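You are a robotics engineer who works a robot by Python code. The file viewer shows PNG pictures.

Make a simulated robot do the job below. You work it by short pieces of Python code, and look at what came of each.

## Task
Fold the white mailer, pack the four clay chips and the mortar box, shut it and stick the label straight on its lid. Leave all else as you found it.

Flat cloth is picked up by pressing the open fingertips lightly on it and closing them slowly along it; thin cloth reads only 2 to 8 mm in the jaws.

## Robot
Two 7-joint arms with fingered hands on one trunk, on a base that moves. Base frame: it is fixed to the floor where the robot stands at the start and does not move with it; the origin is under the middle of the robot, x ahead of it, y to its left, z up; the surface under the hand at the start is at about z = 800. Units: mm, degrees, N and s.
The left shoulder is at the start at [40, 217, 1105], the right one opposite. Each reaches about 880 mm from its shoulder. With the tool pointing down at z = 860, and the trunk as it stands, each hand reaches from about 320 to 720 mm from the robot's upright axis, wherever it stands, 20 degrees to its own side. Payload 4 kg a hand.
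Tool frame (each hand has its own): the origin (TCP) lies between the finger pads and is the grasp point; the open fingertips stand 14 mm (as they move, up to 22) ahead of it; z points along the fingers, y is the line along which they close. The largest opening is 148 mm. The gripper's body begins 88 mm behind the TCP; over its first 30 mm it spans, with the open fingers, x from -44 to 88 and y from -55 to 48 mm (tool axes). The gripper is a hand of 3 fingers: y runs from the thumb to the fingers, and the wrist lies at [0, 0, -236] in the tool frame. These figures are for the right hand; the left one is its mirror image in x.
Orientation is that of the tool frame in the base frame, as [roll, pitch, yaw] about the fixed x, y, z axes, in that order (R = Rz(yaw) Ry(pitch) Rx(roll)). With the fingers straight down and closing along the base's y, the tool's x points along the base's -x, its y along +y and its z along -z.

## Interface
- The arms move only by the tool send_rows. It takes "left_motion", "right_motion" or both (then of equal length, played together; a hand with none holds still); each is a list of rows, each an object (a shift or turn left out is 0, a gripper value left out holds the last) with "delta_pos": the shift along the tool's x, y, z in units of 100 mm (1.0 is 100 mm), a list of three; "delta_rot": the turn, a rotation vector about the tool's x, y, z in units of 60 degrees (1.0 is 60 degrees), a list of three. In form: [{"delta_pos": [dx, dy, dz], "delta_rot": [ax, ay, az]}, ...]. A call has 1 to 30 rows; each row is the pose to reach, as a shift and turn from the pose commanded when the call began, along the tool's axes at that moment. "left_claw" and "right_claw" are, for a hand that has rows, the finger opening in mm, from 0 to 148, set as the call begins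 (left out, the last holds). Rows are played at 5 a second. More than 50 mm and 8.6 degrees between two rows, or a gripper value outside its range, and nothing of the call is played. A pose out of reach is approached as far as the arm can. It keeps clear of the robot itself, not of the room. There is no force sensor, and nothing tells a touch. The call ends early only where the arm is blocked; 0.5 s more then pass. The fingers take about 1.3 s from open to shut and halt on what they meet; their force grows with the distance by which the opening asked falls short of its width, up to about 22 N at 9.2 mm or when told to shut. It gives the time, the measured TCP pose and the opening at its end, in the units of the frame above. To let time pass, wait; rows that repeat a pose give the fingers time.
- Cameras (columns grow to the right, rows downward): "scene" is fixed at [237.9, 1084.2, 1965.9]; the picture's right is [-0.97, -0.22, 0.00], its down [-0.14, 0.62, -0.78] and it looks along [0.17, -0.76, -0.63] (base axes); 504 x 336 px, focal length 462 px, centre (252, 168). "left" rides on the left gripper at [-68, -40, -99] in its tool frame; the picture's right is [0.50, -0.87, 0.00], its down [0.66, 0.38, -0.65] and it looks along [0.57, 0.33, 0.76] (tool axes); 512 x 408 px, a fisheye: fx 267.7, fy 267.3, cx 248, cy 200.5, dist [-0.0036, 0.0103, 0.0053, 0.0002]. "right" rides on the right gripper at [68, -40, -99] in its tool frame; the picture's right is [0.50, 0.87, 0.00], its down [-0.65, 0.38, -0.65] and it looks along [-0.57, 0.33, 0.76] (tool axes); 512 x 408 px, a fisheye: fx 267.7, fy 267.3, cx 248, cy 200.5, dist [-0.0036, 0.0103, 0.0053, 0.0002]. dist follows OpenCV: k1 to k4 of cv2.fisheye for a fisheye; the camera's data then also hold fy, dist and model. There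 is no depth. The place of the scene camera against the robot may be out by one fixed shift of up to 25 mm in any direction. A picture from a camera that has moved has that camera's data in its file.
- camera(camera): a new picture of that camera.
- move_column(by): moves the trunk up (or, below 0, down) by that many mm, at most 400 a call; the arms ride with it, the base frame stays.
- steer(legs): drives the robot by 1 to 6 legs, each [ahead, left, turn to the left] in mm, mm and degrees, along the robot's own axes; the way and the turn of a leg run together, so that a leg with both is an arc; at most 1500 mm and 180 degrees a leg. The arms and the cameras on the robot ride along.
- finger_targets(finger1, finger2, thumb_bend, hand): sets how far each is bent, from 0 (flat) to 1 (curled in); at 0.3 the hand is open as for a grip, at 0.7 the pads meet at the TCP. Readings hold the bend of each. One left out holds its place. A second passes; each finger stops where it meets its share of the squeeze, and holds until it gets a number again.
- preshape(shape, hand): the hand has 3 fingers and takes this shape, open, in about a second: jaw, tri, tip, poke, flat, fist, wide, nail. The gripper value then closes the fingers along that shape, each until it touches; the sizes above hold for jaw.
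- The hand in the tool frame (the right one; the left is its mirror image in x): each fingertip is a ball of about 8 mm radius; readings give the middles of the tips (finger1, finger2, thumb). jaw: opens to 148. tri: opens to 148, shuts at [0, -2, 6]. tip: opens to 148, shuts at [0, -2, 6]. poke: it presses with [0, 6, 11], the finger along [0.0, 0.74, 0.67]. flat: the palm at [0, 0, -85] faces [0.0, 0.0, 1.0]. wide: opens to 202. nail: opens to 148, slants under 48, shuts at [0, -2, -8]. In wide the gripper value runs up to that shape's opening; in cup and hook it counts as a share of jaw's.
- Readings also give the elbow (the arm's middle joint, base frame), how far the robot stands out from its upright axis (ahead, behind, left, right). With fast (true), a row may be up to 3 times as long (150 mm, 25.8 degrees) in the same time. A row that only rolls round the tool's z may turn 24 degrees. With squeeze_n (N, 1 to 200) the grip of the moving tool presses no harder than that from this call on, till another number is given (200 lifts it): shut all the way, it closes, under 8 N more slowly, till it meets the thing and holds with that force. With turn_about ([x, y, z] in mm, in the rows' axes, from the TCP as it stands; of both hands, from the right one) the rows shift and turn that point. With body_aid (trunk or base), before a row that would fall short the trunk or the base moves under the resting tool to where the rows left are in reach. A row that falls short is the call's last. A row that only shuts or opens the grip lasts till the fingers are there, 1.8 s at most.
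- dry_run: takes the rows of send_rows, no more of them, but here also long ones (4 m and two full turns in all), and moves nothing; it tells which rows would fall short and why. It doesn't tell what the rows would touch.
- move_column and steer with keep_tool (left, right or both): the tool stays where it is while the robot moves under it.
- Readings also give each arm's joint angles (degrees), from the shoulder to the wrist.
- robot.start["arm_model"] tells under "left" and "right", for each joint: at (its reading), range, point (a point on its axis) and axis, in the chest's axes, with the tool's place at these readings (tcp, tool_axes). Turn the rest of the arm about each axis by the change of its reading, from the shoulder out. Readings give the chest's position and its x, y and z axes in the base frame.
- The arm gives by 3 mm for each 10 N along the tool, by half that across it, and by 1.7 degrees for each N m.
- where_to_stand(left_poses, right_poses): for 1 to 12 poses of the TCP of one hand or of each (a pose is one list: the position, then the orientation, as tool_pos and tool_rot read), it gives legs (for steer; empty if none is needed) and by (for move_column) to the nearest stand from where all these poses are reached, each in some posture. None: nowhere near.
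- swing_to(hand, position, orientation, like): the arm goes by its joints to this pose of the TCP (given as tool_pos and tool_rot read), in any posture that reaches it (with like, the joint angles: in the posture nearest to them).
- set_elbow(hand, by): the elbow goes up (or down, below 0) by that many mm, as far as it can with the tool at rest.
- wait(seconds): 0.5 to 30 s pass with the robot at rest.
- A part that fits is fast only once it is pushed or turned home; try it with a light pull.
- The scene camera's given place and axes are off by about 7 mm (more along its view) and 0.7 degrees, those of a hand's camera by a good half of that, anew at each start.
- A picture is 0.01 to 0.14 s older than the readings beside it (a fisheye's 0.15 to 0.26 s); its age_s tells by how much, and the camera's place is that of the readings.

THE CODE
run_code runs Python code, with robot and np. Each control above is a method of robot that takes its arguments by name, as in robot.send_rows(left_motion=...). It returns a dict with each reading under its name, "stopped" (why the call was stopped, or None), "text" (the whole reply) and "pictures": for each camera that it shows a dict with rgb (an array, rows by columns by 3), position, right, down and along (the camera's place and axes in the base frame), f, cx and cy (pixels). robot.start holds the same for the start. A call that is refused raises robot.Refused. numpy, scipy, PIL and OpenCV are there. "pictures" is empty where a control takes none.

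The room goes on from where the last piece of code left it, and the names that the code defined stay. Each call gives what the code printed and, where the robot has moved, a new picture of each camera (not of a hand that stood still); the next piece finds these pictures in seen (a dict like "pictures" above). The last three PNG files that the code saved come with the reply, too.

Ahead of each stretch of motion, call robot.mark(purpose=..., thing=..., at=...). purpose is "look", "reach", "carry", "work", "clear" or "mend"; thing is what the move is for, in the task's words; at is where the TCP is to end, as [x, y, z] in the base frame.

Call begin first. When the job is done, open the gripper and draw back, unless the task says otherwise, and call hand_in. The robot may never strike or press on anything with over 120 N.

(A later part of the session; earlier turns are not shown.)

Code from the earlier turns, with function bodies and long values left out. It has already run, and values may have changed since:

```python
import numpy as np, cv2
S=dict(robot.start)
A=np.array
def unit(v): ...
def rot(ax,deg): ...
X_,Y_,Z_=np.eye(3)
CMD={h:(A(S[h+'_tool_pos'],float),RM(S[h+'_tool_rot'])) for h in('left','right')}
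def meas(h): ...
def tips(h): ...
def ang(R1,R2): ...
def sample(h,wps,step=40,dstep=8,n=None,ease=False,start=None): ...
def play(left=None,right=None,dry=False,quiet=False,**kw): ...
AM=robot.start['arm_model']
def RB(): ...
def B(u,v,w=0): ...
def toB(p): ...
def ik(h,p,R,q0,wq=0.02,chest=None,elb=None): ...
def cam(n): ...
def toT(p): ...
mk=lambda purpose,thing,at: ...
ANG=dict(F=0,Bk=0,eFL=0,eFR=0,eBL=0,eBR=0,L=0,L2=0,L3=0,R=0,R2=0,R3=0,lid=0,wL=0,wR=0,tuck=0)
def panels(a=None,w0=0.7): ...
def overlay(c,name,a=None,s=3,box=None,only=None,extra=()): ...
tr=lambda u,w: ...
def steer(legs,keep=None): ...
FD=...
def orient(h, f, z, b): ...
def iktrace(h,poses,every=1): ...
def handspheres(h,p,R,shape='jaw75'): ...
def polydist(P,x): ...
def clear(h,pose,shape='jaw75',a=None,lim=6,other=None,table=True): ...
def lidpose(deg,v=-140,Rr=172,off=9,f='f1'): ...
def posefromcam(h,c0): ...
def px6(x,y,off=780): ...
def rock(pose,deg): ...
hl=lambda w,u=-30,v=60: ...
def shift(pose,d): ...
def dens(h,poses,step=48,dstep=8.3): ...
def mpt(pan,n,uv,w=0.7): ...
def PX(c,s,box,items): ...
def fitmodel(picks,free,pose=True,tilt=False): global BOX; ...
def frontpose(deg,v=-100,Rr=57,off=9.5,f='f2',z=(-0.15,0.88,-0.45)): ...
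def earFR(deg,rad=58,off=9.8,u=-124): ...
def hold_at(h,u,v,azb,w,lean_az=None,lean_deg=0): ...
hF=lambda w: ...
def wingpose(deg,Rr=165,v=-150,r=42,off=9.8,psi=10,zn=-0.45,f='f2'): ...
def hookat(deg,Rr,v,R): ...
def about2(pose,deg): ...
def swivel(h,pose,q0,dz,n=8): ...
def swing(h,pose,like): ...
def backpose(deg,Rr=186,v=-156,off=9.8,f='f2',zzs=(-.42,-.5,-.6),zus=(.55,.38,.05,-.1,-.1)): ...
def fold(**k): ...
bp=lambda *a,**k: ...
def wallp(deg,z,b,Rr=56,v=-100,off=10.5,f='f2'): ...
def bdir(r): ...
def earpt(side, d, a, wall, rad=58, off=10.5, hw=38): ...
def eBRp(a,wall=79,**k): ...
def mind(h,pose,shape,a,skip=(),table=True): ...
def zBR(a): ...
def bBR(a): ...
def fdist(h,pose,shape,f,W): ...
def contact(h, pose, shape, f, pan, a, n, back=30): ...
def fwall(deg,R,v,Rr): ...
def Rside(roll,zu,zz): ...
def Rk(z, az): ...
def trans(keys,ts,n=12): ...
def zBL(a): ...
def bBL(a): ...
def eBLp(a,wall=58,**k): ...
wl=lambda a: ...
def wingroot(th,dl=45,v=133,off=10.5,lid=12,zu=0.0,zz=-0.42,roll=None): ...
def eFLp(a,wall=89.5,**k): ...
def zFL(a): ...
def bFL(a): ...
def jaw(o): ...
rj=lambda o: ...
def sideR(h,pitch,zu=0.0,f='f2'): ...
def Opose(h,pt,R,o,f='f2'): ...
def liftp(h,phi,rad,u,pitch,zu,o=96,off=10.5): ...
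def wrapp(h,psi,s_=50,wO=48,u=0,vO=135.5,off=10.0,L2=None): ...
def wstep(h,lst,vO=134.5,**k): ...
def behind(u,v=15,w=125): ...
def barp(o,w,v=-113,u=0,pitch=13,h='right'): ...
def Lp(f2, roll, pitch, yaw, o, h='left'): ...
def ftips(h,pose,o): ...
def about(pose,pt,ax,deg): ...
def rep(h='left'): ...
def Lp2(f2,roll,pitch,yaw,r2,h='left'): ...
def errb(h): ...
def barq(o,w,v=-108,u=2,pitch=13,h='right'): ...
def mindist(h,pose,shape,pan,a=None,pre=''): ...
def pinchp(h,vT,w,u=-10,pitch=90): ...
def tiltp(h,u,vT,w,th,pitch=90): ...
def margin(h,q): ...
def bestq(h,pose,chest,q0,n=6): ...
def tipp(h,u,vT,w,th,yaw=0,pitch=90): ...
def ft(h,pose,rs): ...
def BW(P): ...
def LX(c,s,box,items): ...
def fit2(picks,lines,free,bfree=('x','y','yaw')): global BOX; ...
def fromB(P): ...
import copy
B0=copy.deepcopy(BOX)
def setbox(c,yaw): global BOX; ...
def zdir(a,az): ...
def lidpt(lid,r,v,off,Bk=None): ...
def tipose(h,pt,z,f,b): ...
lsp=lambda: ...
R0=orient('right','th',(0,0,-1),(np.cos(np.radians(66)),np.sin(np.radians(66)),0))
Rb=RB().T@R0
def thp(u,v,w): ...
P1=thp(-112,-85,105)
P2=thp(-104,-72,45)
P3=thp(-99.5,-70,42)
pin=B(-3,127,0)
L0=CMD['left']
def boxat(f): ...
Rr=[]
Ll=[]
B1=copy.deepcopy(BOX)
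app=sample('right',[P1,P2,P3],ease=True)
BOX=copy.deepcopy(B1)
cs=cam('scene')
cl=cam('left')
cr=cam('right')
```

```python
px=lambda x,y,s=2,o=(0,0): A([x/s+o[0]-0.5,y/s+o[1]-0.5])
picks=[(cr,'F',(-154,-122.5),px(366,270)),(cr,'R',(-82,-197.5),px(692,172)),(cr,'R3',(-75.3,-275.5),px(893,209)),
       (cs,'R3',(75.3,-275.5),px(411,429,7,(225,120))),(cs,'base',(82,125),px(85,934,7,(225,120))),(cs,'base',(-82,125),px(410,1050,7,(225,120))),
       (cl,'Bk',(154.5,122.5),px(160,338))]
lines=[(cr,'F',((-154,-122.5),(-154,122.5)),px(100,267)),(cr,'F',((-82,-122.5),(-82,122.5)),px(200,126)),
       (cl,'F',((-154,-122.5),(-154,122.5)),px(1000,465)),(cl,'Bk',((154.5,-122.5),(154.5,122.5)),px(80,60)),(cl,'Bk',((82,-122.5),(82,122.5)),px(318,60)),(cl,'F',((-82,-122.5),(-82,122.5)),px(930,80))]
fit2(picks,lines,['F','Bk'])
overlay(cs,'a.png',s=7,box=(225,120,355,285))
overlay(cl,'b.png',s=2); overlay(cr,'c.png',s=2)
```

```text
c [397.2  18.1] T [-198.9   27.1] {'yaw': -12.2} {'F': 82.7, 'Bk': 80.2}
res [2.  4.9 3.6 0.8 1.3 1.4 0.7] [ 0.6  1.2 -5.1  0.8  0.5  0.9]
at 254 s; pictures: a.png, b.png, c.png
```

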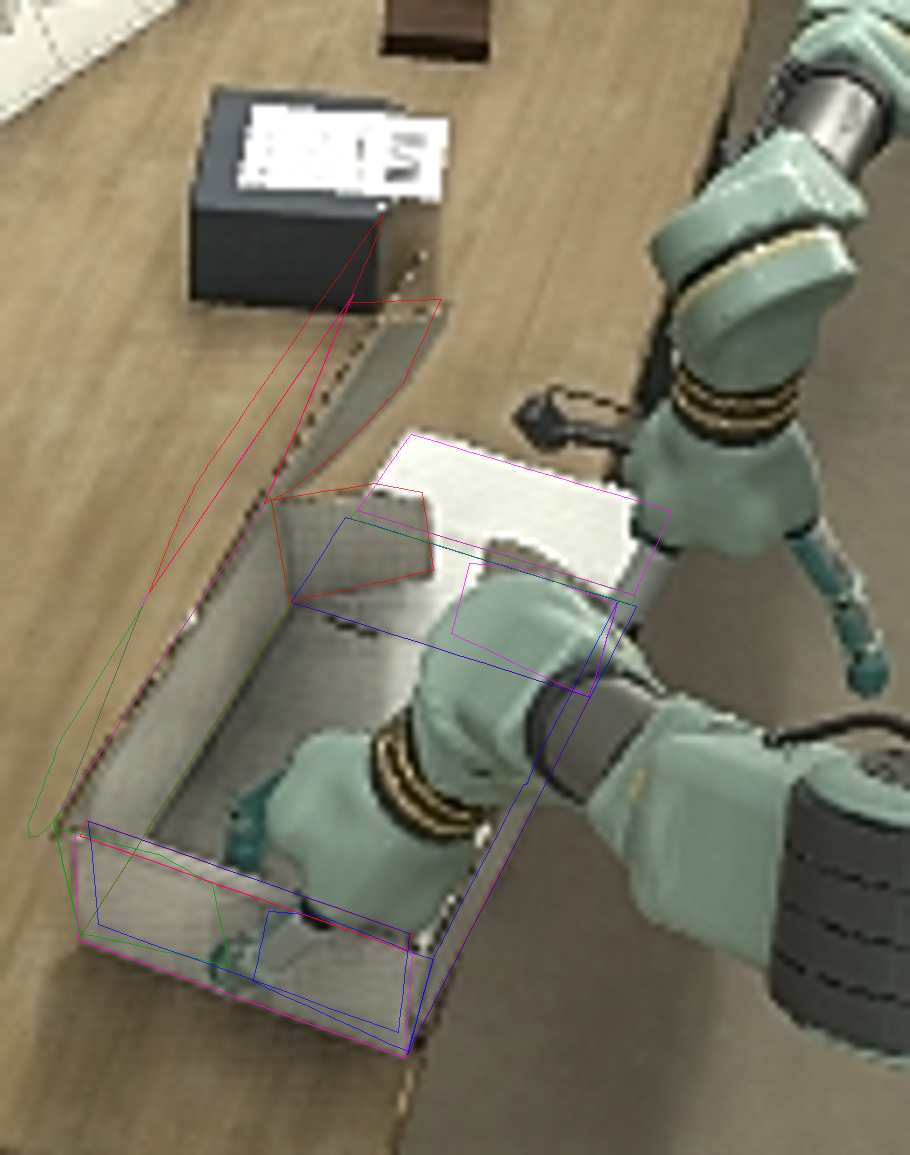

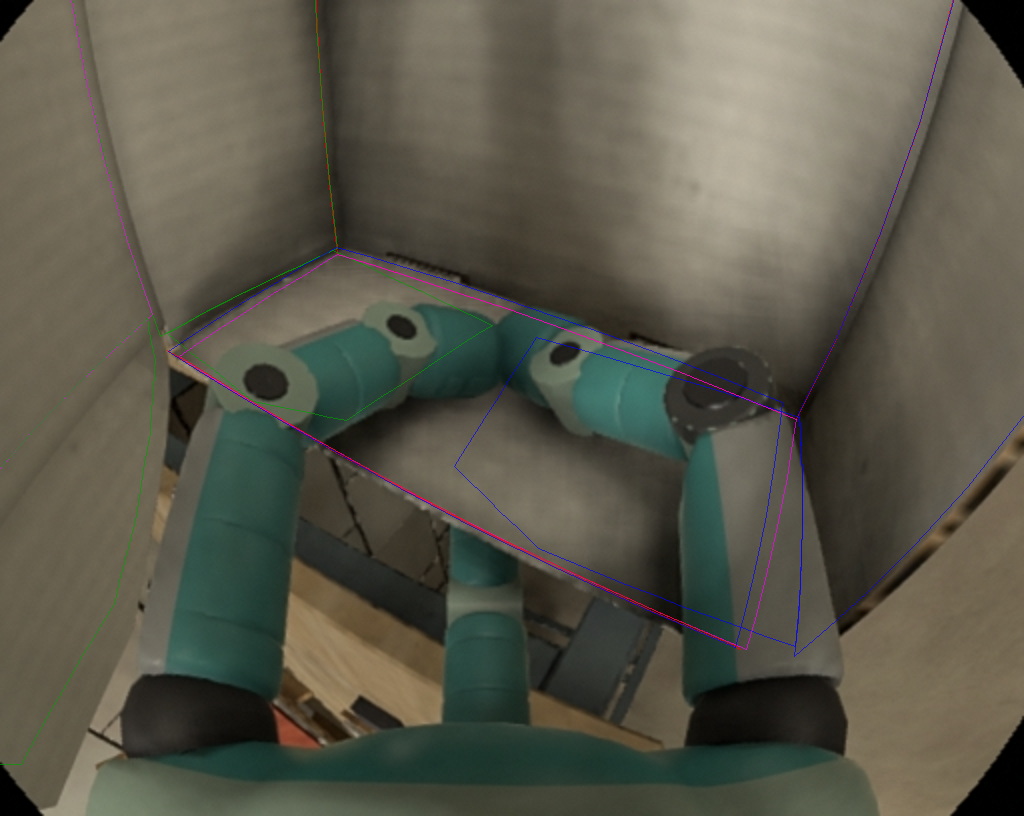

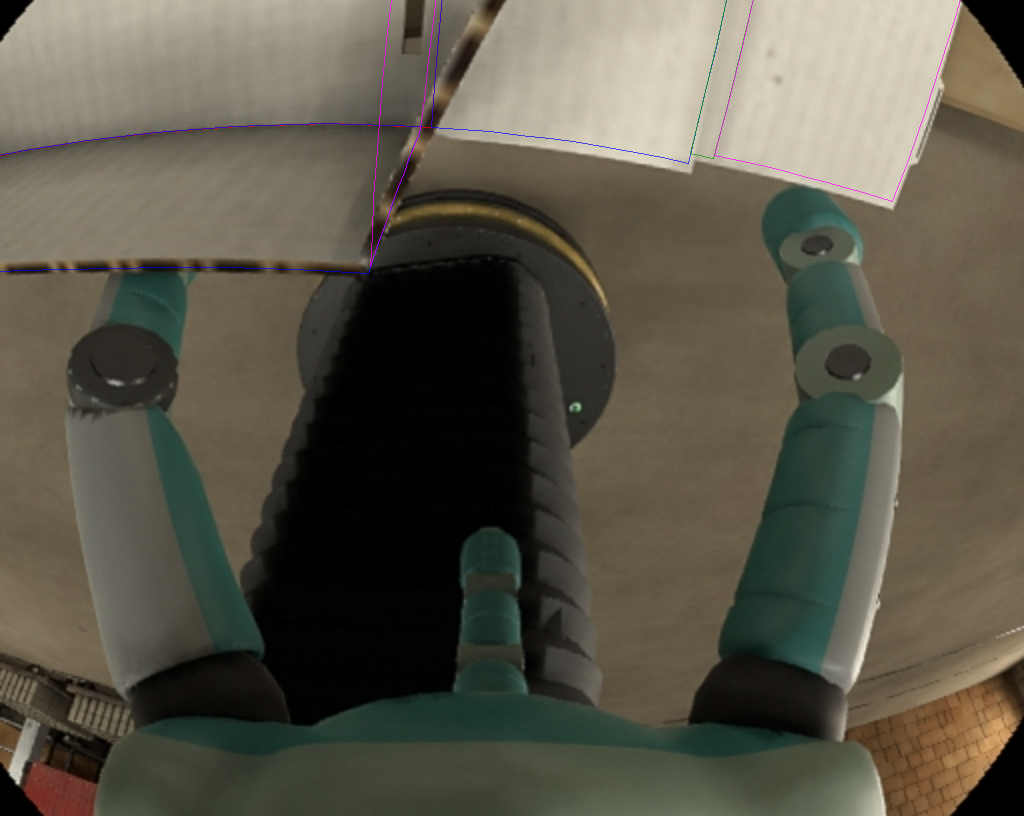

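```python
setbox((396.8,16.5),-12.1); ANG.update(F=82.5,Bk=82,lid=29,wR=22,eFR=83,eBR=56)
def lidpush(Lam,tilt,r=198,v=-15,off=9.4,Bk=82):
    R=rot(RB()@Y_,-tilt)@orient('right','f2',(0,0,-1),(-1,0,0))
    pt=lidpt(Lam-Bk,r,v,off,Bk); mid=(unit(FD['right']['f1'])+unit(FD['right']['th']))/2*82+Z_*6
    return (B(*pt)-R@mid,R)
W=[shift(CMD['right'],RB()@A([-14,0,70])),lidpush(111,18,r=200,v=-50,off=45),lidpush(111,20,off=14)]
app=sample('right',W,ease=True,step=45)
for P in app: print(toB(P[0]),clear('right',P,'jaw148',other=lsp(),lim=15))
arc=[]
for Lam,t in ((102,20),(91,19),(80,17),(68,15),(56,12),(44,8),(33,4)):
    P=lidpush(Lam,t); arc.append(P); print(Lam,toB(P[0]),clear('right',P,'jaw148',a={'lid':Lam-82},other=lsp(),lim=15))
L0=CMD['left']; L1=shift(L0,(0,0,-3))
play(left=[L0]*(len(app)-1)+[L1],right=app+arc,dry=True)
iktrace('right',app+arc,2)
```

```text
[-137.2 -148.    72.6] th2/F:4 thtip/F:4
[-145.4 -148.   113.7] 
[-128.3 -127.   143.3] 
[-108.3 -103.6  171.6] 
[-88.2 -80.1 199.8] 
[-68.1 -56.7 228.1] 
[-43.2 -27.5 241.1] 
[-32.5 -15.  243.9] thtip/tuck:5 f1tip/tuck:5 th2/tuck:5 f12/tuck:5 th1/tuck:6 f11/tuck:6
102 [  1.1 -15.  255.8] thtip/tuck:-0 f1tip/tuck:0 th2/tuck:1 f12/tuck:1 th1/tuck:6 f11/tuck:6
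91 [ 38.5 -15.  262.6] thtip/tuck:-0 f1tip/tuck:0 th2/tuck:2 f12/tuck:2 th1/tuck:10 f11/tuck:11
80 [ 76.3 -15.  262.9] thtip/tuck:-0 f1tip/tuck:0 th2/tuck:3 f12/tuck:3 th1/tuck:14 f11/tuck:14
68 [116.4 -15.  254.8] thtip/tuck:-0 f1tip/tuck:0 th2/tuck:3 f12/tuck:3
56 [153.7 -15.  239.2] thtip/tuck:-0 f1tip/tuck:0 th2/tuck:4 f12/tuck:4
44 [186.6 -15.  217. ] thtip/tuck:-0 f1tip/tuck:0 th2/tuck:4 f12/tuck:4
33 [211.7 -15.  191.3] thtip/tuck:-0 f1tip/tuck:0 th2/tuck:5 f12/tuck:5
right hand would fall short: row 11, 12, 13, 14, 15 (row 11: the arm is stretched; short by 4.0 mm and 0.0 degrees; no clear posture reaches the last pose from here; it does with the base 200.0 mm ahead and 0.0 to the left and the trunk moved by 150.0; with body_aid the robot looks for a place from which the rows are in reach)
left fingertips at the last pose, as now bent (base frame): [[418.0, 127.0, 843.0], [425.0, 147.0, 833.0], [411.0, 130.0, 835.0]]
right fingertips at the last pose, as now bent (base frame): [[626.0, -118.0, 989.0], [522.0, -22.0, 980.0], [657.0, 21.0, 990.0]]
0 e0.0 [  85.4   30.2  -83.   108.3 -131.9  117.7  -15.7] elb [ 144.1 -363.5 1082.2] wr [-137.2 -148.   308.2]
2 e0.0 [  93.8   26.7  -81.4  105.9 -130.1  122.6  -15.6] elb [ 152.8 -342.9 1132.2] wr [-144.2 -127.7  378.4]
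4 e0.0 [ 101.2   18.9  -82.8   95.8 -133.6  123.3  -15.9] elb [ 161.7 -295.5 1177.8] wr [-139.1  -81.   429.9]
6 e0.0 [ 105.9    9.6  -84.8   80.2 -136.6  121.1  -19.7] elb [ 164.4 -236.5 1207.4] wr [-121.1  -27.6  463.5]
8 e0.0 [ 106.9    5.   -86.    65.  -135.9  118.   -28.5] elb [ 163.9 -207.1 1213.5] wr [-79.5 -15.1 477.2]
10 e1.8 [ 107.   -12.6  -86.9   13.4 -132.9  112.5  -59.1] elb [ 147.6  -96.4 1208.8] wr [  4.8 -16.6 487.4]
12 e47.4 [ 102.6  -10.   -81.7   10.9 -130.9   96.6  -56.5] elb [ 158.6 -112.4 1186.2] wr [ 36.1 -50.9 448.2]
14 e90.6 [  97.    -7.3  -77.7   10.9 -129.2   85.1  -54.2] elb [ 168.7 -129.6 1154.7] wr [ 59.8 -76.7 392.7]
at 254 s; pictures: scene
```

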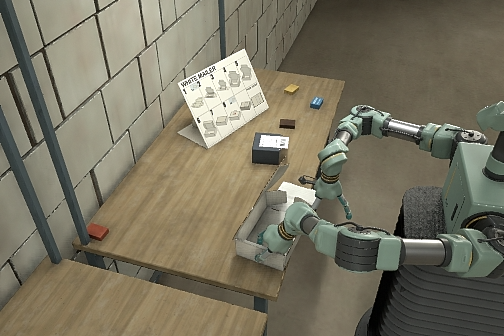

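```python
def tilt2(R,fwd=0,left=0):
    # tip the hand so that its fingers point forward (+u) / left (+v)
    return rot(RB()@Y_,-fwd)@rot(RB()@X_,left)@R
def vert(h,f,az): return orient(h,f,(0,0,-1),(np.cos(np.radians(az)),np.sin(np.radians(az)),0))
def tp(pt,R,tz=6): return (B(*pt)-R@(Z_*tz),R)
tests={'lid35':lidpush(35,25,r=170),'lid60':lidpush(60,25,r=180),
 'earB':tp((42,-122,80),tilt2(vert('right','f2',270),20,0)),
 'earF':tp((-42,-122,80),tilt2(vert('right','f2',270),0,0)),
 'top':tp((45,121,86),tilt2(vert('right','f2',270),0,20)),
 'rpinch':tipp('right',-5,120,37,30),'rpinch0':tipp('right',-5,120,37,0)}
ch=A(S['chest position'])
for dx,dy in((80,0),(130,0),(170,0)):
    c=ch+A([dx,dy,0]); print('dx',dx)
    q,e,m=bestq('left',CMD['left'],c,A(S['left_joint angles'])); print('  left',q,'%.1f %.0f'%(e,m))
    for k,P in tests.items():
        q,e,m=bestq('right',P,c,A(S['right_joint angles'])); print('  ',k,q,'%.1f %.0f'%(e,m))
```

```text
dx 80
  left [ 100.8   31.7 -116.6  111.3 -140.2   69.5  -87.2] 0.0 24
   lid35 [  99.     1.3  -95.    44.2 -129.3   94.3  -31.8] 0.0 24
   lid60 [ 106.1    6.4  -95.2   61.6 -129.2  102.4  -24.4] 0.0 29
   earB [ 105.5   26.  -112.   103.2 -125.1   85.4  -83.2] 0.0 35
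   earF [ 107.5   26.  -112.   103.4 -102.8   86.8  -90.6] 0.0 35
   top [  90.8   -2.6  -90.    50.  -105.6   86.  -111.4] 0.0 20
   rpinch [ 105.4   21.9 -121.8  119.5 -144.9   85.6  -56.6] 0.0 19
   rpinch0 [ 101.    24.6 -112.    94.3 -105.8   85.6  -96.2] 0.0 35
dx 130
  left [ 101.8   33.4 -117.7  122.5 -146.9   75.3  -80. ] 0.0 17
   lid35 [ 102.1    9.   -98.3   66.7 -129.2   96.2  -17.9] 0.0 32
   lid60 [ 108.6   11.4  -96.1   78.2 -129.   104.5  -14. ] 0.0 34
   earB [ 106.8   28.1 -112.   114.8 -128.5   88.3  -74.9] 0.0 29
   earF [ 109.    28.1 -112.   115.  -104.3   85.1  -80.4] 0.0 29
   top [  90.9    3.6  -90.    69.8 -109.2   83.9  -96.4] 0.0 27
   rpinch [ 106.9   20.7 -123.4  129.6 -148.7   90.5  -48.2] 0.0 14
   rpinch0 [ 102.1   27.6 -112.   106.9 -108.6   84.7  -86. ] 0.0 35
dx 170
  left [ 101.9   34.1 -118.2  130.9 -152.2   81.   -75.1] 0.0 12
   lid35 [ 104.6   12.7 -100.2   79.7 -129.    97.2   -9.2] 0.0 35
   lid60 [ 110.3   14.   -96.1   89.1 -129.   106.4   -7. ] 0.0 35
   earB [ 108.4   28.7 -112.8  123.5 -130.3   89.8  -67.7] 0.0 20
   earF [ 110.2   28.9 -112.   123.7 -105.5   83.7  -72. ] 0.0 20
   top [  91.     6.5  -90.    81.8 -112.1   83.3  -86.6] 0.0 30
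   rpinch [ 107.7   18.3 -124.5  137.2 -151.6   94.7  -41. ] 0.0 7
   rpinch0 [ 102.7   29.2 -112.   116.  -111.    84.3  -77.9] 0.0 28
at 254 s; pictures: none, as the robot has not moved
```

```python
Ppre=lidpush(111,24,r=192,off=24)
Pp=shift(Ppre,(-110,0,0))
W=[shift(CMD['right'],RB()@A([-14,0,60])),Pp]
app=sample('right',W,ease=True,step=45)
for P in app+sample('right',[Ppre],start=Pp): print(toB(P[0]),clear('right',P,'jaw148',other=lsp(),lim=15))
r=play(right=app,dry=True)
if 'every row is in reach' in r['text']:
    mk('reach','lid of the white mailer',Ppre[0])
    play(right=app,quiet=True)
    steer([[110,0,0]],keep='left'); rep('left'); rep('right')
    cs=cam('scene'); cl=cam('left'); cr=cam('right')
    overlay(cs,'a.png',s=7,box=(225,120,355,285))
    overlay(cl,'b.png',s=2); overlay(cr,'c.png',s=2)
```

```text
[-137.5 -148.    70.1] th2/F:4 thtip/F:4 th1/F:15
[-146.1 -148.   107. ] 
[-146.4 -123.5  135.6] 
[-146.4  -98.4  163.9] 
[-146.5  -73.2  192.3] 
[-146.5  -48.1  220.6] 
[-146.6  -38.1  231.9] th2/o_wrist:25
[-110.7  -30.4  231.9] 
[-74.9 -22.7 231.9] 
[-39.  -15.  231.9] thtip/tuck:15 f1tip/tuck:15
every row is in reach
right fingertips at the last pose, as now bent (base frame): [[270.0, -64.0, 1043.0], [175.0, 29.0, 993.0], [300.0, 75.0, 1044.0]]
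base [-114.     6.8    0.5] None
left pos [418.2 137.1 840.8] err [ 1.6  4.  -1.4] angerr 0.6 open 13.9 bend [0.73, 0.66, 0.66] q [109.0, 29.7, -127.2, 119.5, -142.3, 64.6, -73.1] elb [238.7, 390.5, 1194.7]
right pos [ 355.    15.8 1030.6] err [-3.3  5.5 -1.3] angerr 0.5 open 147.8 bend [0.3, 0.3, 0.3] q [107.4, 10.3, -82.7, 107.2, -140.3, 129.5, 1.0] elb [271.2, -239.3, 1214.8]
left tips [[-1.2, 116.3, 44.0], [1.9, 135.7, 33.9], [-9.4, 118.1, 35.4]] err box [ 0.7  4.2 -1.4] [-0.1 -0.3  0.5] open 13.9 [0.73, 0.66, 0.66]
right tips [[-1.1, -80.4, 242.6], [-112.3, -10.3, 191.1], [-0.4, 61.6, 241.7]] err box [-4.4  4.6 -1.3] [-0.5 -0.1 -0.1] open 147.8 [0.3, 0.3, 0.3]
at 261 s; pictures: scene, right, a.png, b.png, c.png
```

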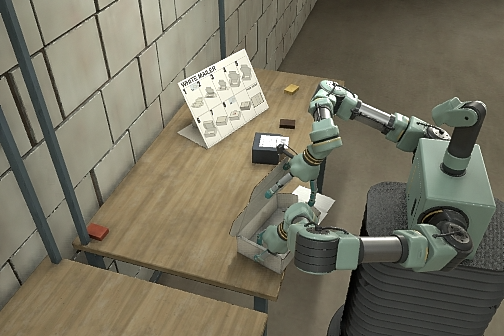

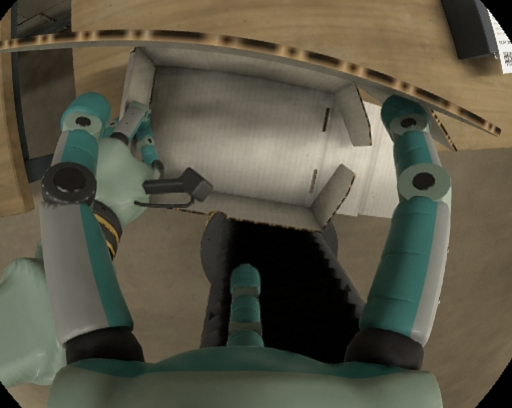

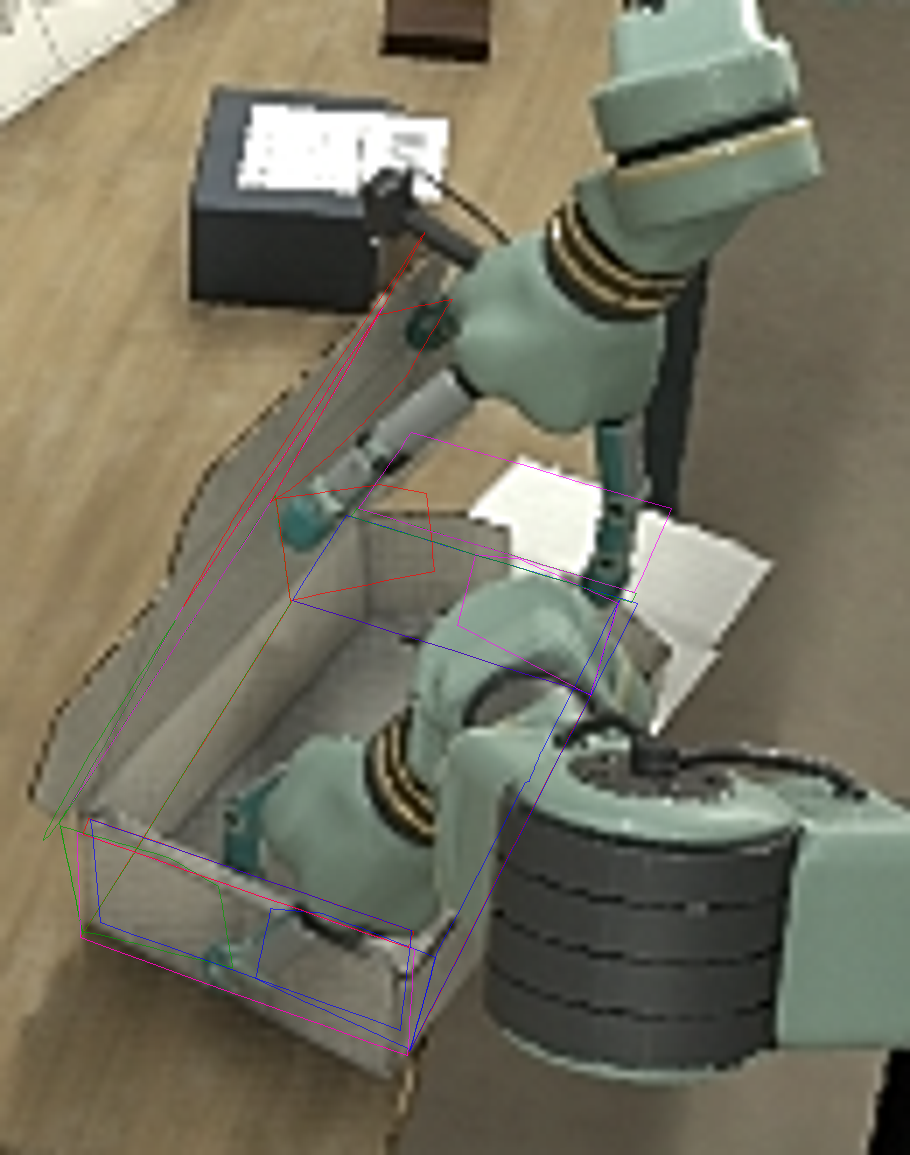

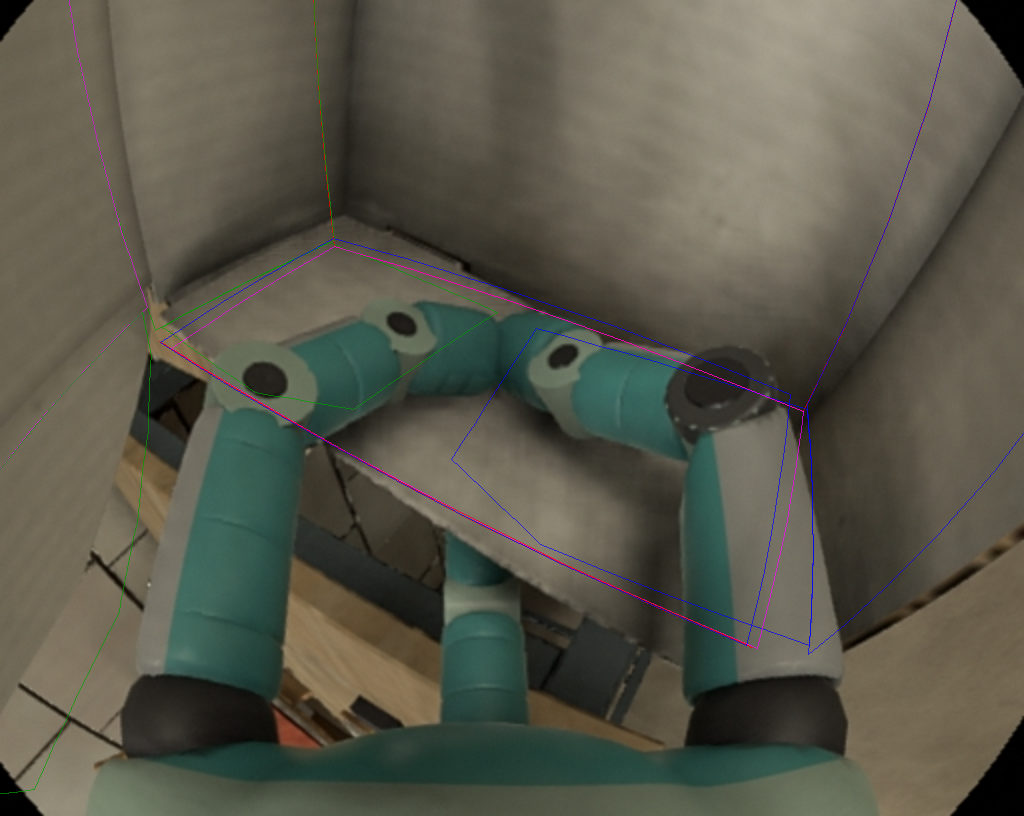

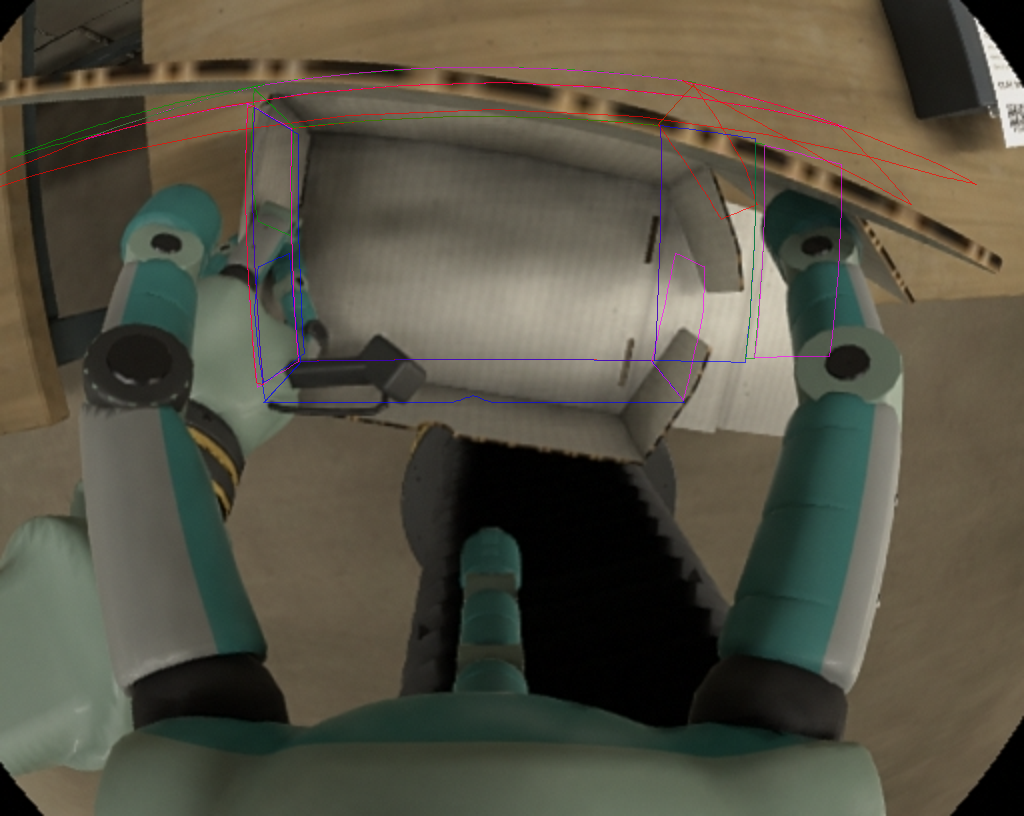

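```python
for h in CMD: CMD[h]=meas(h)
pin=tips('left')[1]*0.5+(tips('left')[0]+tips('left')[2])*0.25; print(pin)
setbox(pin-rot(Z_,-22)@A([-3,127,0.]),-22)
picks=[(cr,'F',(-154,-122.5),px(643,461)),(cr,'R',(-82,-197.5),px(716,432)),(cr,'base',(82,-122.5),px(668,187)),(cr,'base',(-82,-122.5),px(622,412)),(cr,'base',(82,120),px(310,131)),
       (cr,'Bk',(154.5,-122.5),px(705,163)),(cr,'Bk',(154.5,122.5),px(272,92)),
       (cs,'R3',(75.3,-275.5),px(520,455,7,(225,120))),(cs,'R3',(-75.3,-275.5),px(773,565,7,(225,120))),(cs,'base',(-82,125),px(392,1078,7,(225,120))),
       (cr,'eBR',(84,-199.5),px(708,291)),(cr,'eBR',(136,-199.5),px(742,290)),(cr,'eFR',(-84,-199.5),px(683,328)),(cr,'eFR',(-136,-199.5),px(710,348))]
fit2(picks,[],['F','Bk','eBR','eFR'])
rep('left')
overlay(cr,'c.png',s=2); overlay(cl,'b.png',s=2)
```

```text
[421.6 140.5 836.8]
c [377.1  26. ] T [-219.5   33.3] {'yaw': -21.4} {'F': 84.9, 'Bk': 84.5, 'eBR': 58.2, 'eFR': 68.6}
res [1.2 2.  0.9 1.9 0.9 2.6 1.4 1.5 0.7 0.7 0.1 0.5 0.6 0.6] []
left tips [[1.7, 113.0, 44.0], [1.7, 132.5, 33.9], [-6.7, 113.4, 35.4]] err box [0. 0. 0.] [0. 0. 0.] open 13.9 [0.73, 0.66, 0.66]
at 261 s; pictures: c.png, b.png
```

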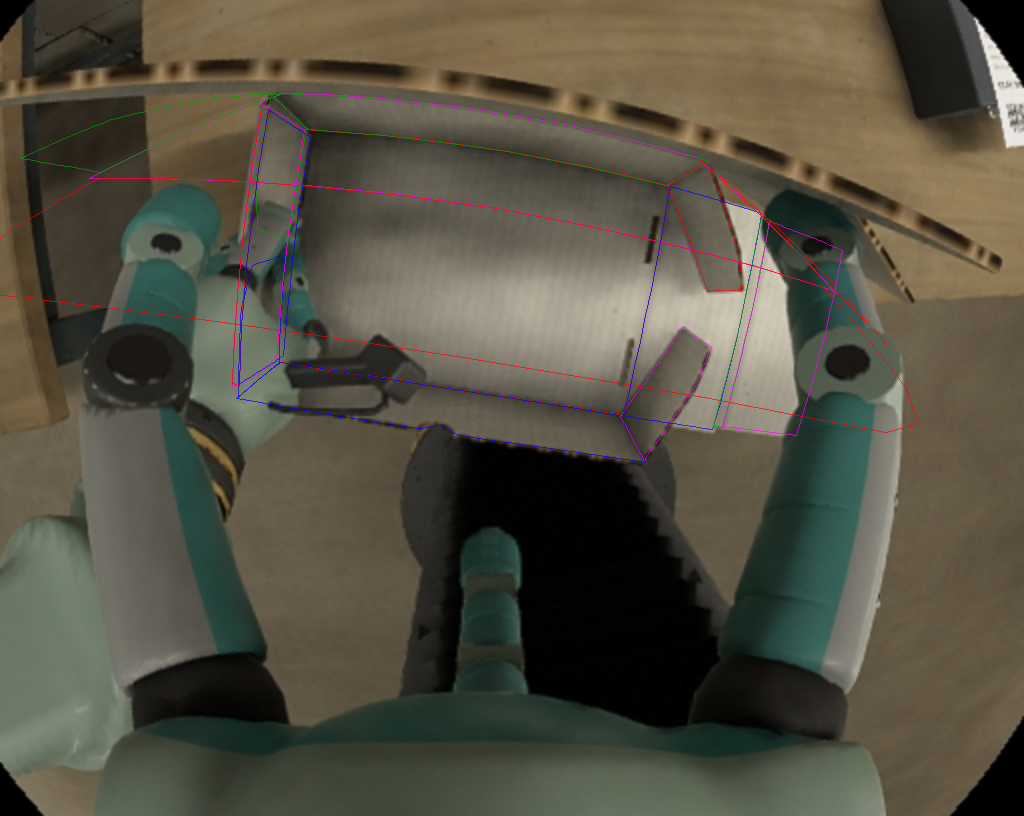

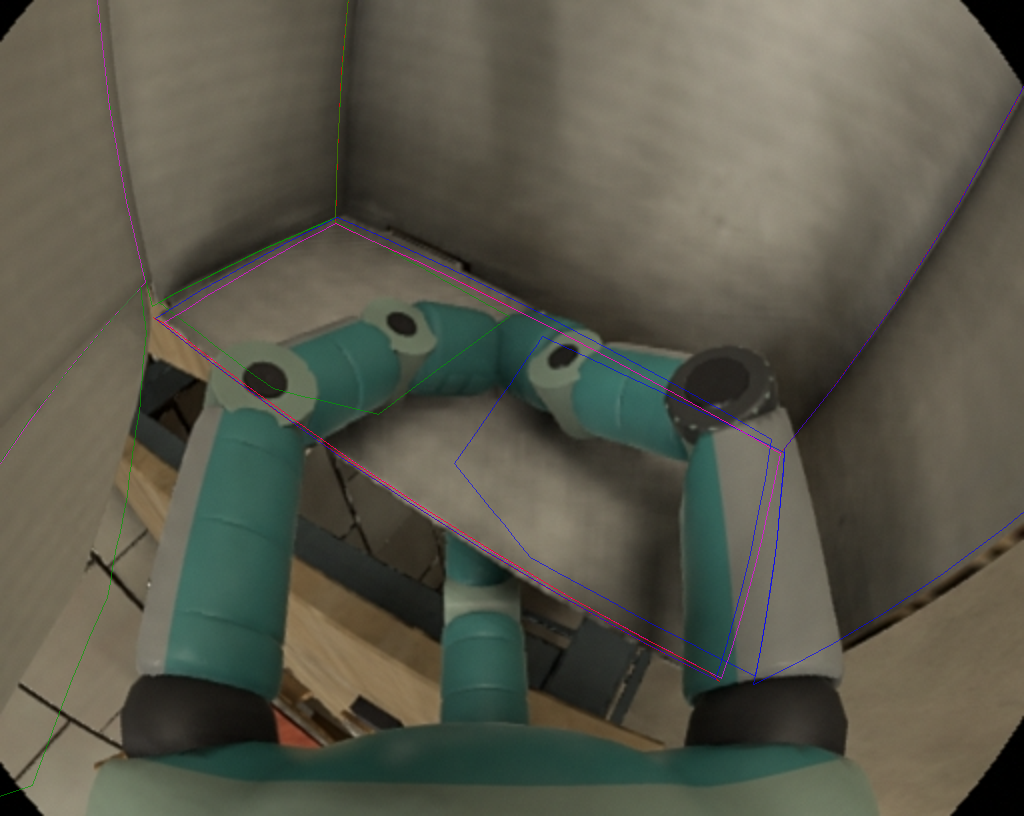

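```python
ANG.update(F=84,Bk=83.5)
pb=toB(pin); L0=CMD['left']
La=about(L0,pin,Z_,5); Lb=about(L0,pin,Z_,10); Lc=shift(Lb,(0,0,-3))
setbox(pin-rot(Z_,-11.4)@A([pb[0],pb[1],0]),-11.4); print(BOX)
arc=[lidpush(Lam,t,r=r_) for Lam,t,r_ in ((112,24,192),(106,24,192),(97,24,190),(86,23,190),(74,22,188),(62,20,186),(50,17,184),(39,13,182),(32,10,181))]
print(toB(CMD['right'][0]))
for P,Lam in zip(arc,(112,106,97,86,74,62,50,39,32)): print(Lam,toB(P[0]),clear('right',P,'jaw148',a={'lid':Lam-83.5},other=handspheres('left',*Lc,jaw(12)),lim=8))
r=play(left=[La,Lb,Lb,Lc],right=arc,dry=True)
```

```text
{'c': array([397.8,  20. , 800. ]), 'yaw': -11.4, 'roll': 0, 'tilt': 0}
[-41.1 -12.5 230.6]
112 [-28.4 -15.  235.8] thtip/tuck:-2 f1tip/tuck:-2 th2/tuck:-1 f12/tuck:-1 th1/tuck:1 f11/tuck:1
106 [ -9.8 -15.  243.3] thtip/tuck:-2 f1tip/tuck:-2 th2/tuck:-1 f12/tuck:-1 th1/tuck:4 f11/tuck:4
97 [ 19.7 -15.  248.7] thtip/tuck:-2 f1tip/tuck:-2 th2/tuck:0 f12/tuck:0
86 [ 55.9 -15.  252.2] thtip/tuck:-2 f1tip/tuck:-2 th2/tuck:1 f12/tuck:1
74 [ 94.6 -15.  246. ] thtip/tuck:-2 f1tip/tuck:-2 th2/tuck:2 f12/tuck:2
62 [130.5 -15.  232.8] thtip/tuck:-2 f1tip/tuck:-2 th2/tuck:2 f12/tuck:2
50 [162.2 -15.  213.2] thtip/tuck:-2 f1tip/tuck:-2 th2/tuck:3 f12/tuck:3
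39 [186.3 -15.  191. ] thtip/tuck:-1 f1tip/tuck:-1 th2/tuck:3 f12/tuck:3
32 [199.2 -15.  175.2] thtip/tuck:-1 f1tip/tuck:-1 th2/tuck:4 f12/tuck:4
right hand would fall short: row 9 (row 9: the arm is stretched; short by 13.0 mm and 2.0 degrees; no clear posture reaches the last pose from here; it does with the base 100.0 mm ahead and 0.0 to the left; it does with the tool turned by [1.0, -15.0, 1.0] degrees about the base axes; with body_aid the robot looks for a place from which the rows are in reach)
left fingertips at the last pose, as now bent (base frame): [[420.0, 129.0, 842.0], [425.0, 148.0, 833.0], [412.0, 131.0, 834.0]]
right fingertips at the last pose, as now bent (base frame): [[617.0, -112.0, 976.0], [513.0, -19.0, 955.0], [646.0, 27.0, 976.0]]
at 261 s; pictures: scene
```

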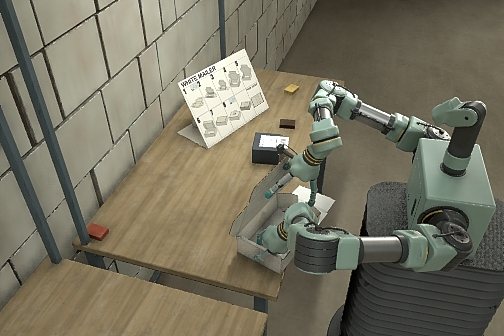

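```python
Ls=(112,106,97,86,74,62,50,40,34)
arc=[lidpush(Lam,23.5,r=r_) for Lam,r_ in zip(Ls,(192,192,190,190,188,186,184,182,181))]
print(clear('right',arc[-1],'jaw148',a={'lid':34-83.5},lim=15))
r=play(left=[La,Lb,Lb,Lc],right=arc,dry=True)
if 'every row is in reach' in r['text']:
    mk('work','lid of the white mailer: fold it back open',arc[-1][0])
    play(left=[La,Lb,Lb,Lc],right=arc); rep('left'); rep('right')
    cs=cam('scene'); cl=cam('left'); cr=cam('right'); ANG['lid']=-48
    overlay(cs,'a.png',s=6,box=(205,120,355,285))
    overlay(cl,'b.png',s=2); overlay(cr,'c.png',s=2)
```

```text
thtip/tuck:-1 f1tip/tuck:-1 th2/tuck:4 f12/tuck:4
every row is in reach
left fingertips at the last pose, as now bent (base frame): [[420.0, 129.0, 842.0], [425.0, 148.0, 833.0], [412.0, 131.0, 834.0]]
right fingertips at the last pose, as now bent (base frame): [[614.0, -111.0, 981.0], [517.0, -19.0, 932.0], [642.0, 28.0, 982.0]]
["left joints allow a turn about the tool's z of: [130.0, -270.0]", "right joints allow a turn about the tool's z of: [210.0, -140.0]"]
left pos [418.5 137.2 841.4] err [-0.3  0.6  3.6] angerr 0.2 open 12.8 bend [0.73, 0.66, 0.67] q [108.0, 26.6, -126.2, 118.8, -143.8, 72.2, -64.9] elb [249.7, 370.3, 1191.7]
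right pos [588.8 -34.2 970. ] err [ 1.  -0.5 -0.7] angerr 0.2 open 147.8 bend [0.29, 0.3, 0.3] q [97.2, 4.7, -86.7, 52.9, -139.4, 103.1, -32.4] elb [287.4, -206.1, 1156.7]
left tips [[2.2, 113.4, 43.9], [1.2, 133.1, 34.5], [-7.1, 114.0, 36.0]] err box [-0.5  0.6  3.6] [-0.  -0.1  0.1] open 12.8 [0.73, 0.66, 0.67]
right tips [[238.7, -87.5, 180.4], [125.9, -16.1, 131.3], [238.2, 55.8, 181.2]] err box [ 1.1 -0.3 -0.7] [-0.1  0.   0.2] open 147.8 [0.29, 0.3, 0.3]
at 263 s; pictures: scene, right, left, a.png, b.png, c.png
```

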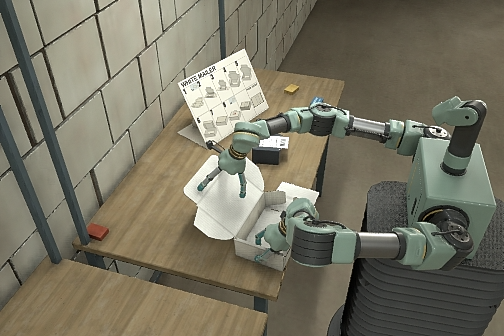

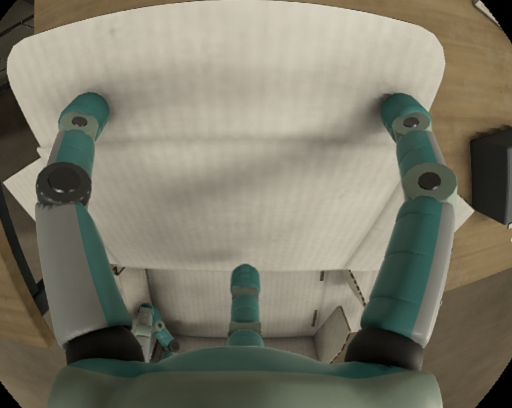

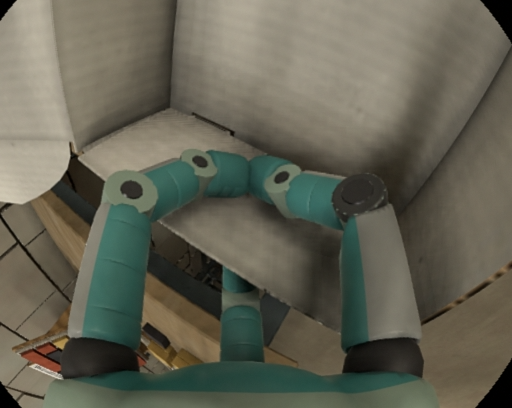

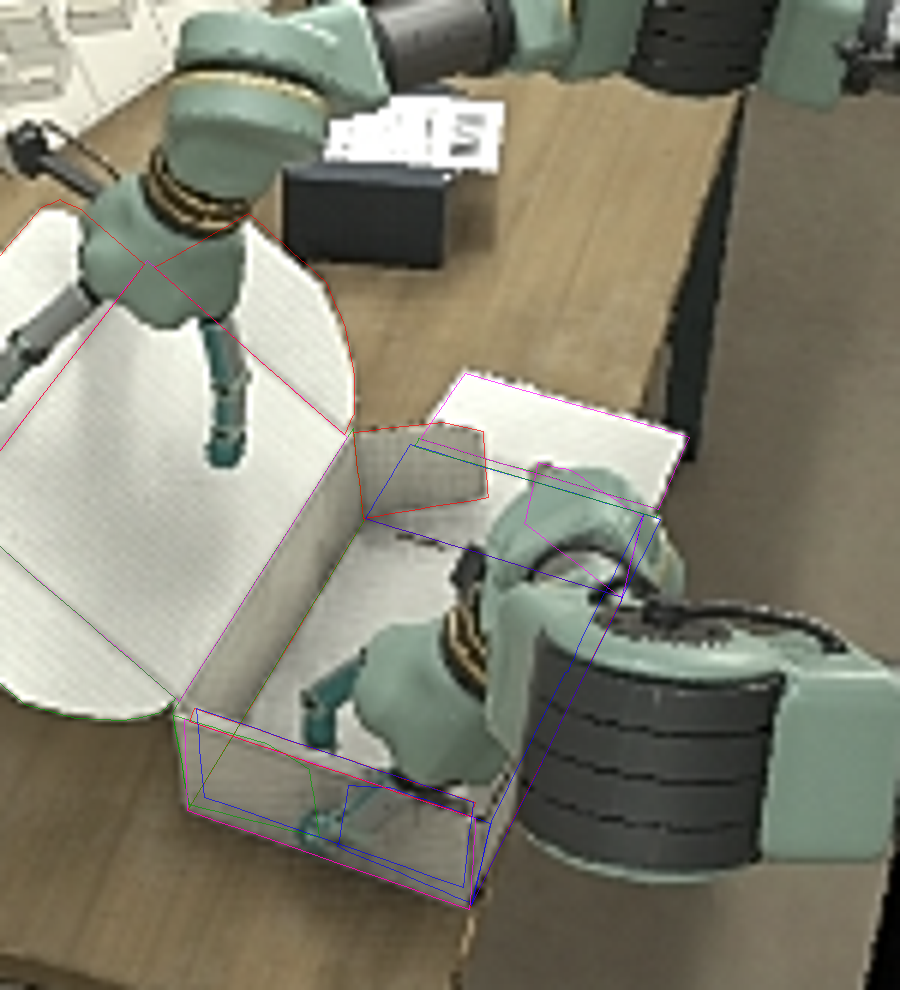

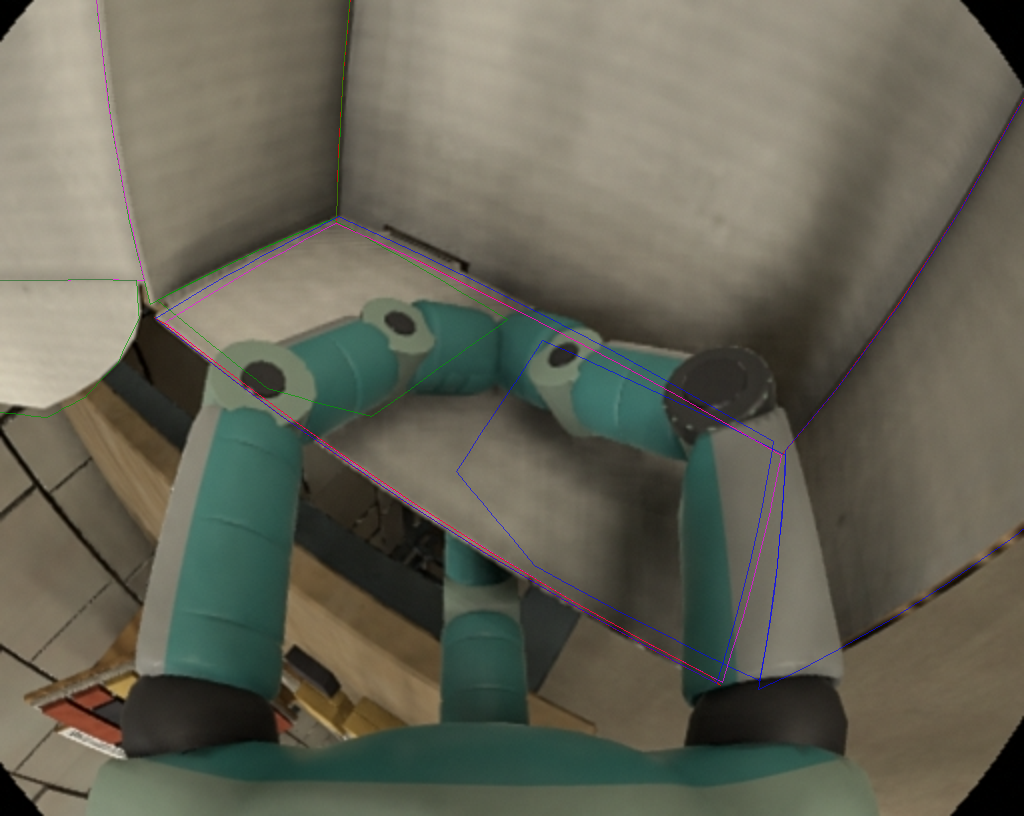

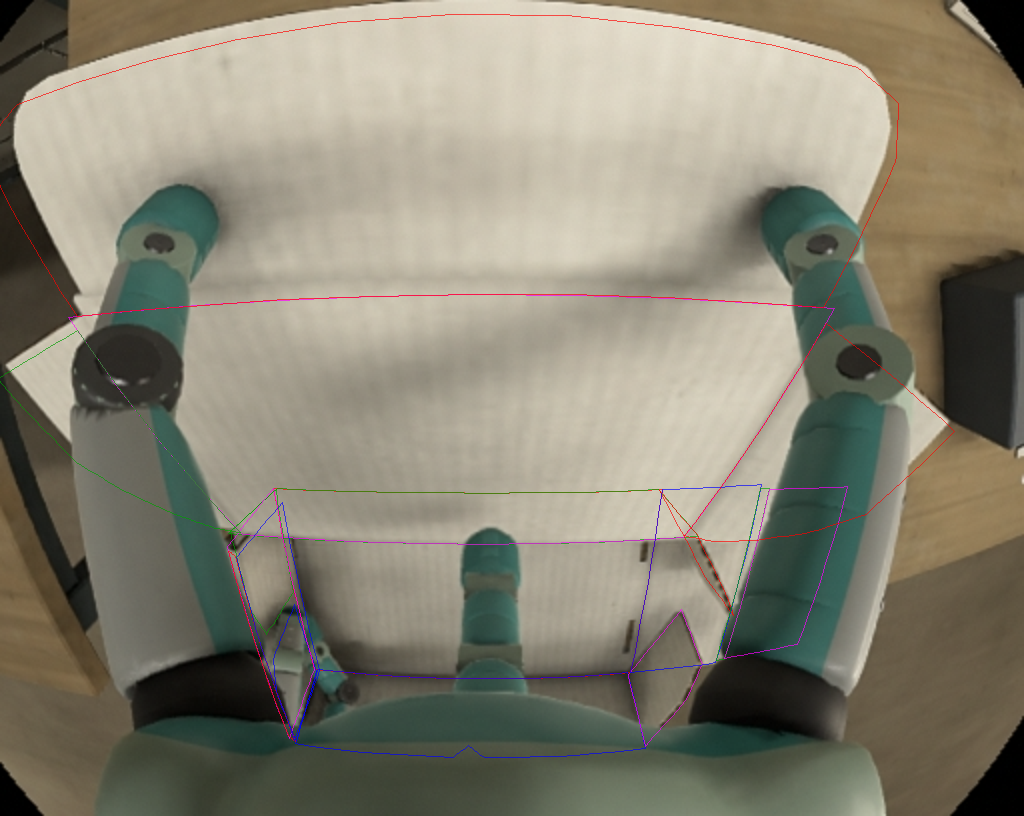

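```python
LS=handspheres('left',*meas('left'),{'f1':'shut','f2':jaw(8),'th':jaw(8)})
for n,c,r_ in LS:
    if n in('f11','f12','f10','cam','f21'): print(n,toB(c),end='; ')
print()
def mind(sp,other): return min((np.linalg.norm(c-c2)-r-r2,m,m2) for m,c,r in sp for m2,c2,r2 in other)
def pand(sp,names,a):
    pan=panels(a); return min((polydist(BW(pan[n][0]),c)-r-0.9,m,n) for n in names for m,c,r in sp)
res=[]
for az in range(120,330,15):
  for u in (40,48,56):
    for fwd in (-6,0,8):
      for lf in (0,10):
        P=tp((u,120,86),tilt2(vert('right','f2',az),fwd,lf)); sp=handspheres('right',*P,'shut')
        d1=mind(sp,LS); d2=pand(sp,['lid','wL','tuck'],{'lid':85-83.5})
        res.append((min(d1[0],d2[0]),az,u,fwd,lf,d1,d2))
res.sort(key=lambda x:-x[0])
for x in res[:14]: print('%.1f'%x[0],x[1:5],'%.1f %s %s'%x[5],'%.1f %s %s'%x[6])
```

```text
f10 [-17.3  98.3 132.7]; f10 [ -7.8  98.4 123.3]; f10 [  1.6  98.4 114. ]; f10 [ 11.1  98.5 104.6]; f11 [20.5 98.6 95.3]; f11 [ 18.7 101.5  86.2]; f11 [ 16.9 104.4  77.1]; f11 [ 15.  107.3  68. ]; f12 [ 13.2 110.2  58.9]; f12 [ 11.6 111.9  54.1]; f12 [ 10.  113.6  49.3]; f12 [  8.4 115.3  44.5]; f21 [-32.3 165.7  73.8]; f21 [-27.4 160.5  67.5]; f21 [-22.5 155.2  61.3]; f21 [-17.6 150.   55. ]; cam [-38.8  24.1 134.6]; cam [-51.8  43.8 149.2]; 
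1.6 (270, 40, 0, 10) 1.6 f22 f11 1.7 f11 wL
1.5 (300, 56, 8, 0) 1.5 th0 palm 8.1 palm wL
1.4 (270, 40, 0, 0) 1.6 f22 f11 1.4 f11 wL
1.3 (285, 48, 0, 0) 5.2 th0 palm 1.3 f11 wL
1.3 (285, 56, 8, 10) 2.7 th0 palm 1.3 f11 wL
1.1 (270, 48, 8, 10) 2.5 th0 palm 1.1 f11 wL
1.0 (285, 48, 0, 10) 1.0 th0 palm 1.6 palm lid
0.3 (270, 48, 8, 0) 7.9 th0 palm 0.3 f11 wL
0.1 (270, 40, 8, 0) 0.1 f22 f11 8.3 f11 wL
0.1 (285, 56, 8, 0) 6.6 th0 palm 0.1 f11 wL
0.0 (285, 48, 8, 0) 0.0 th0 palm 8.0 f11 wL
-0.9 (300, 48, 0, 0) -0.9 th0 palm 0.7 palm wL
-1.0 (285, 40, 0, 0) -1.0 th0 palm 9.3 f11 wL
-1.3 (165, 40, -6, 0) 3.3 f20 palm -1.3 palm wL
at 263 s; pictures: none, as the robot has not moved
```

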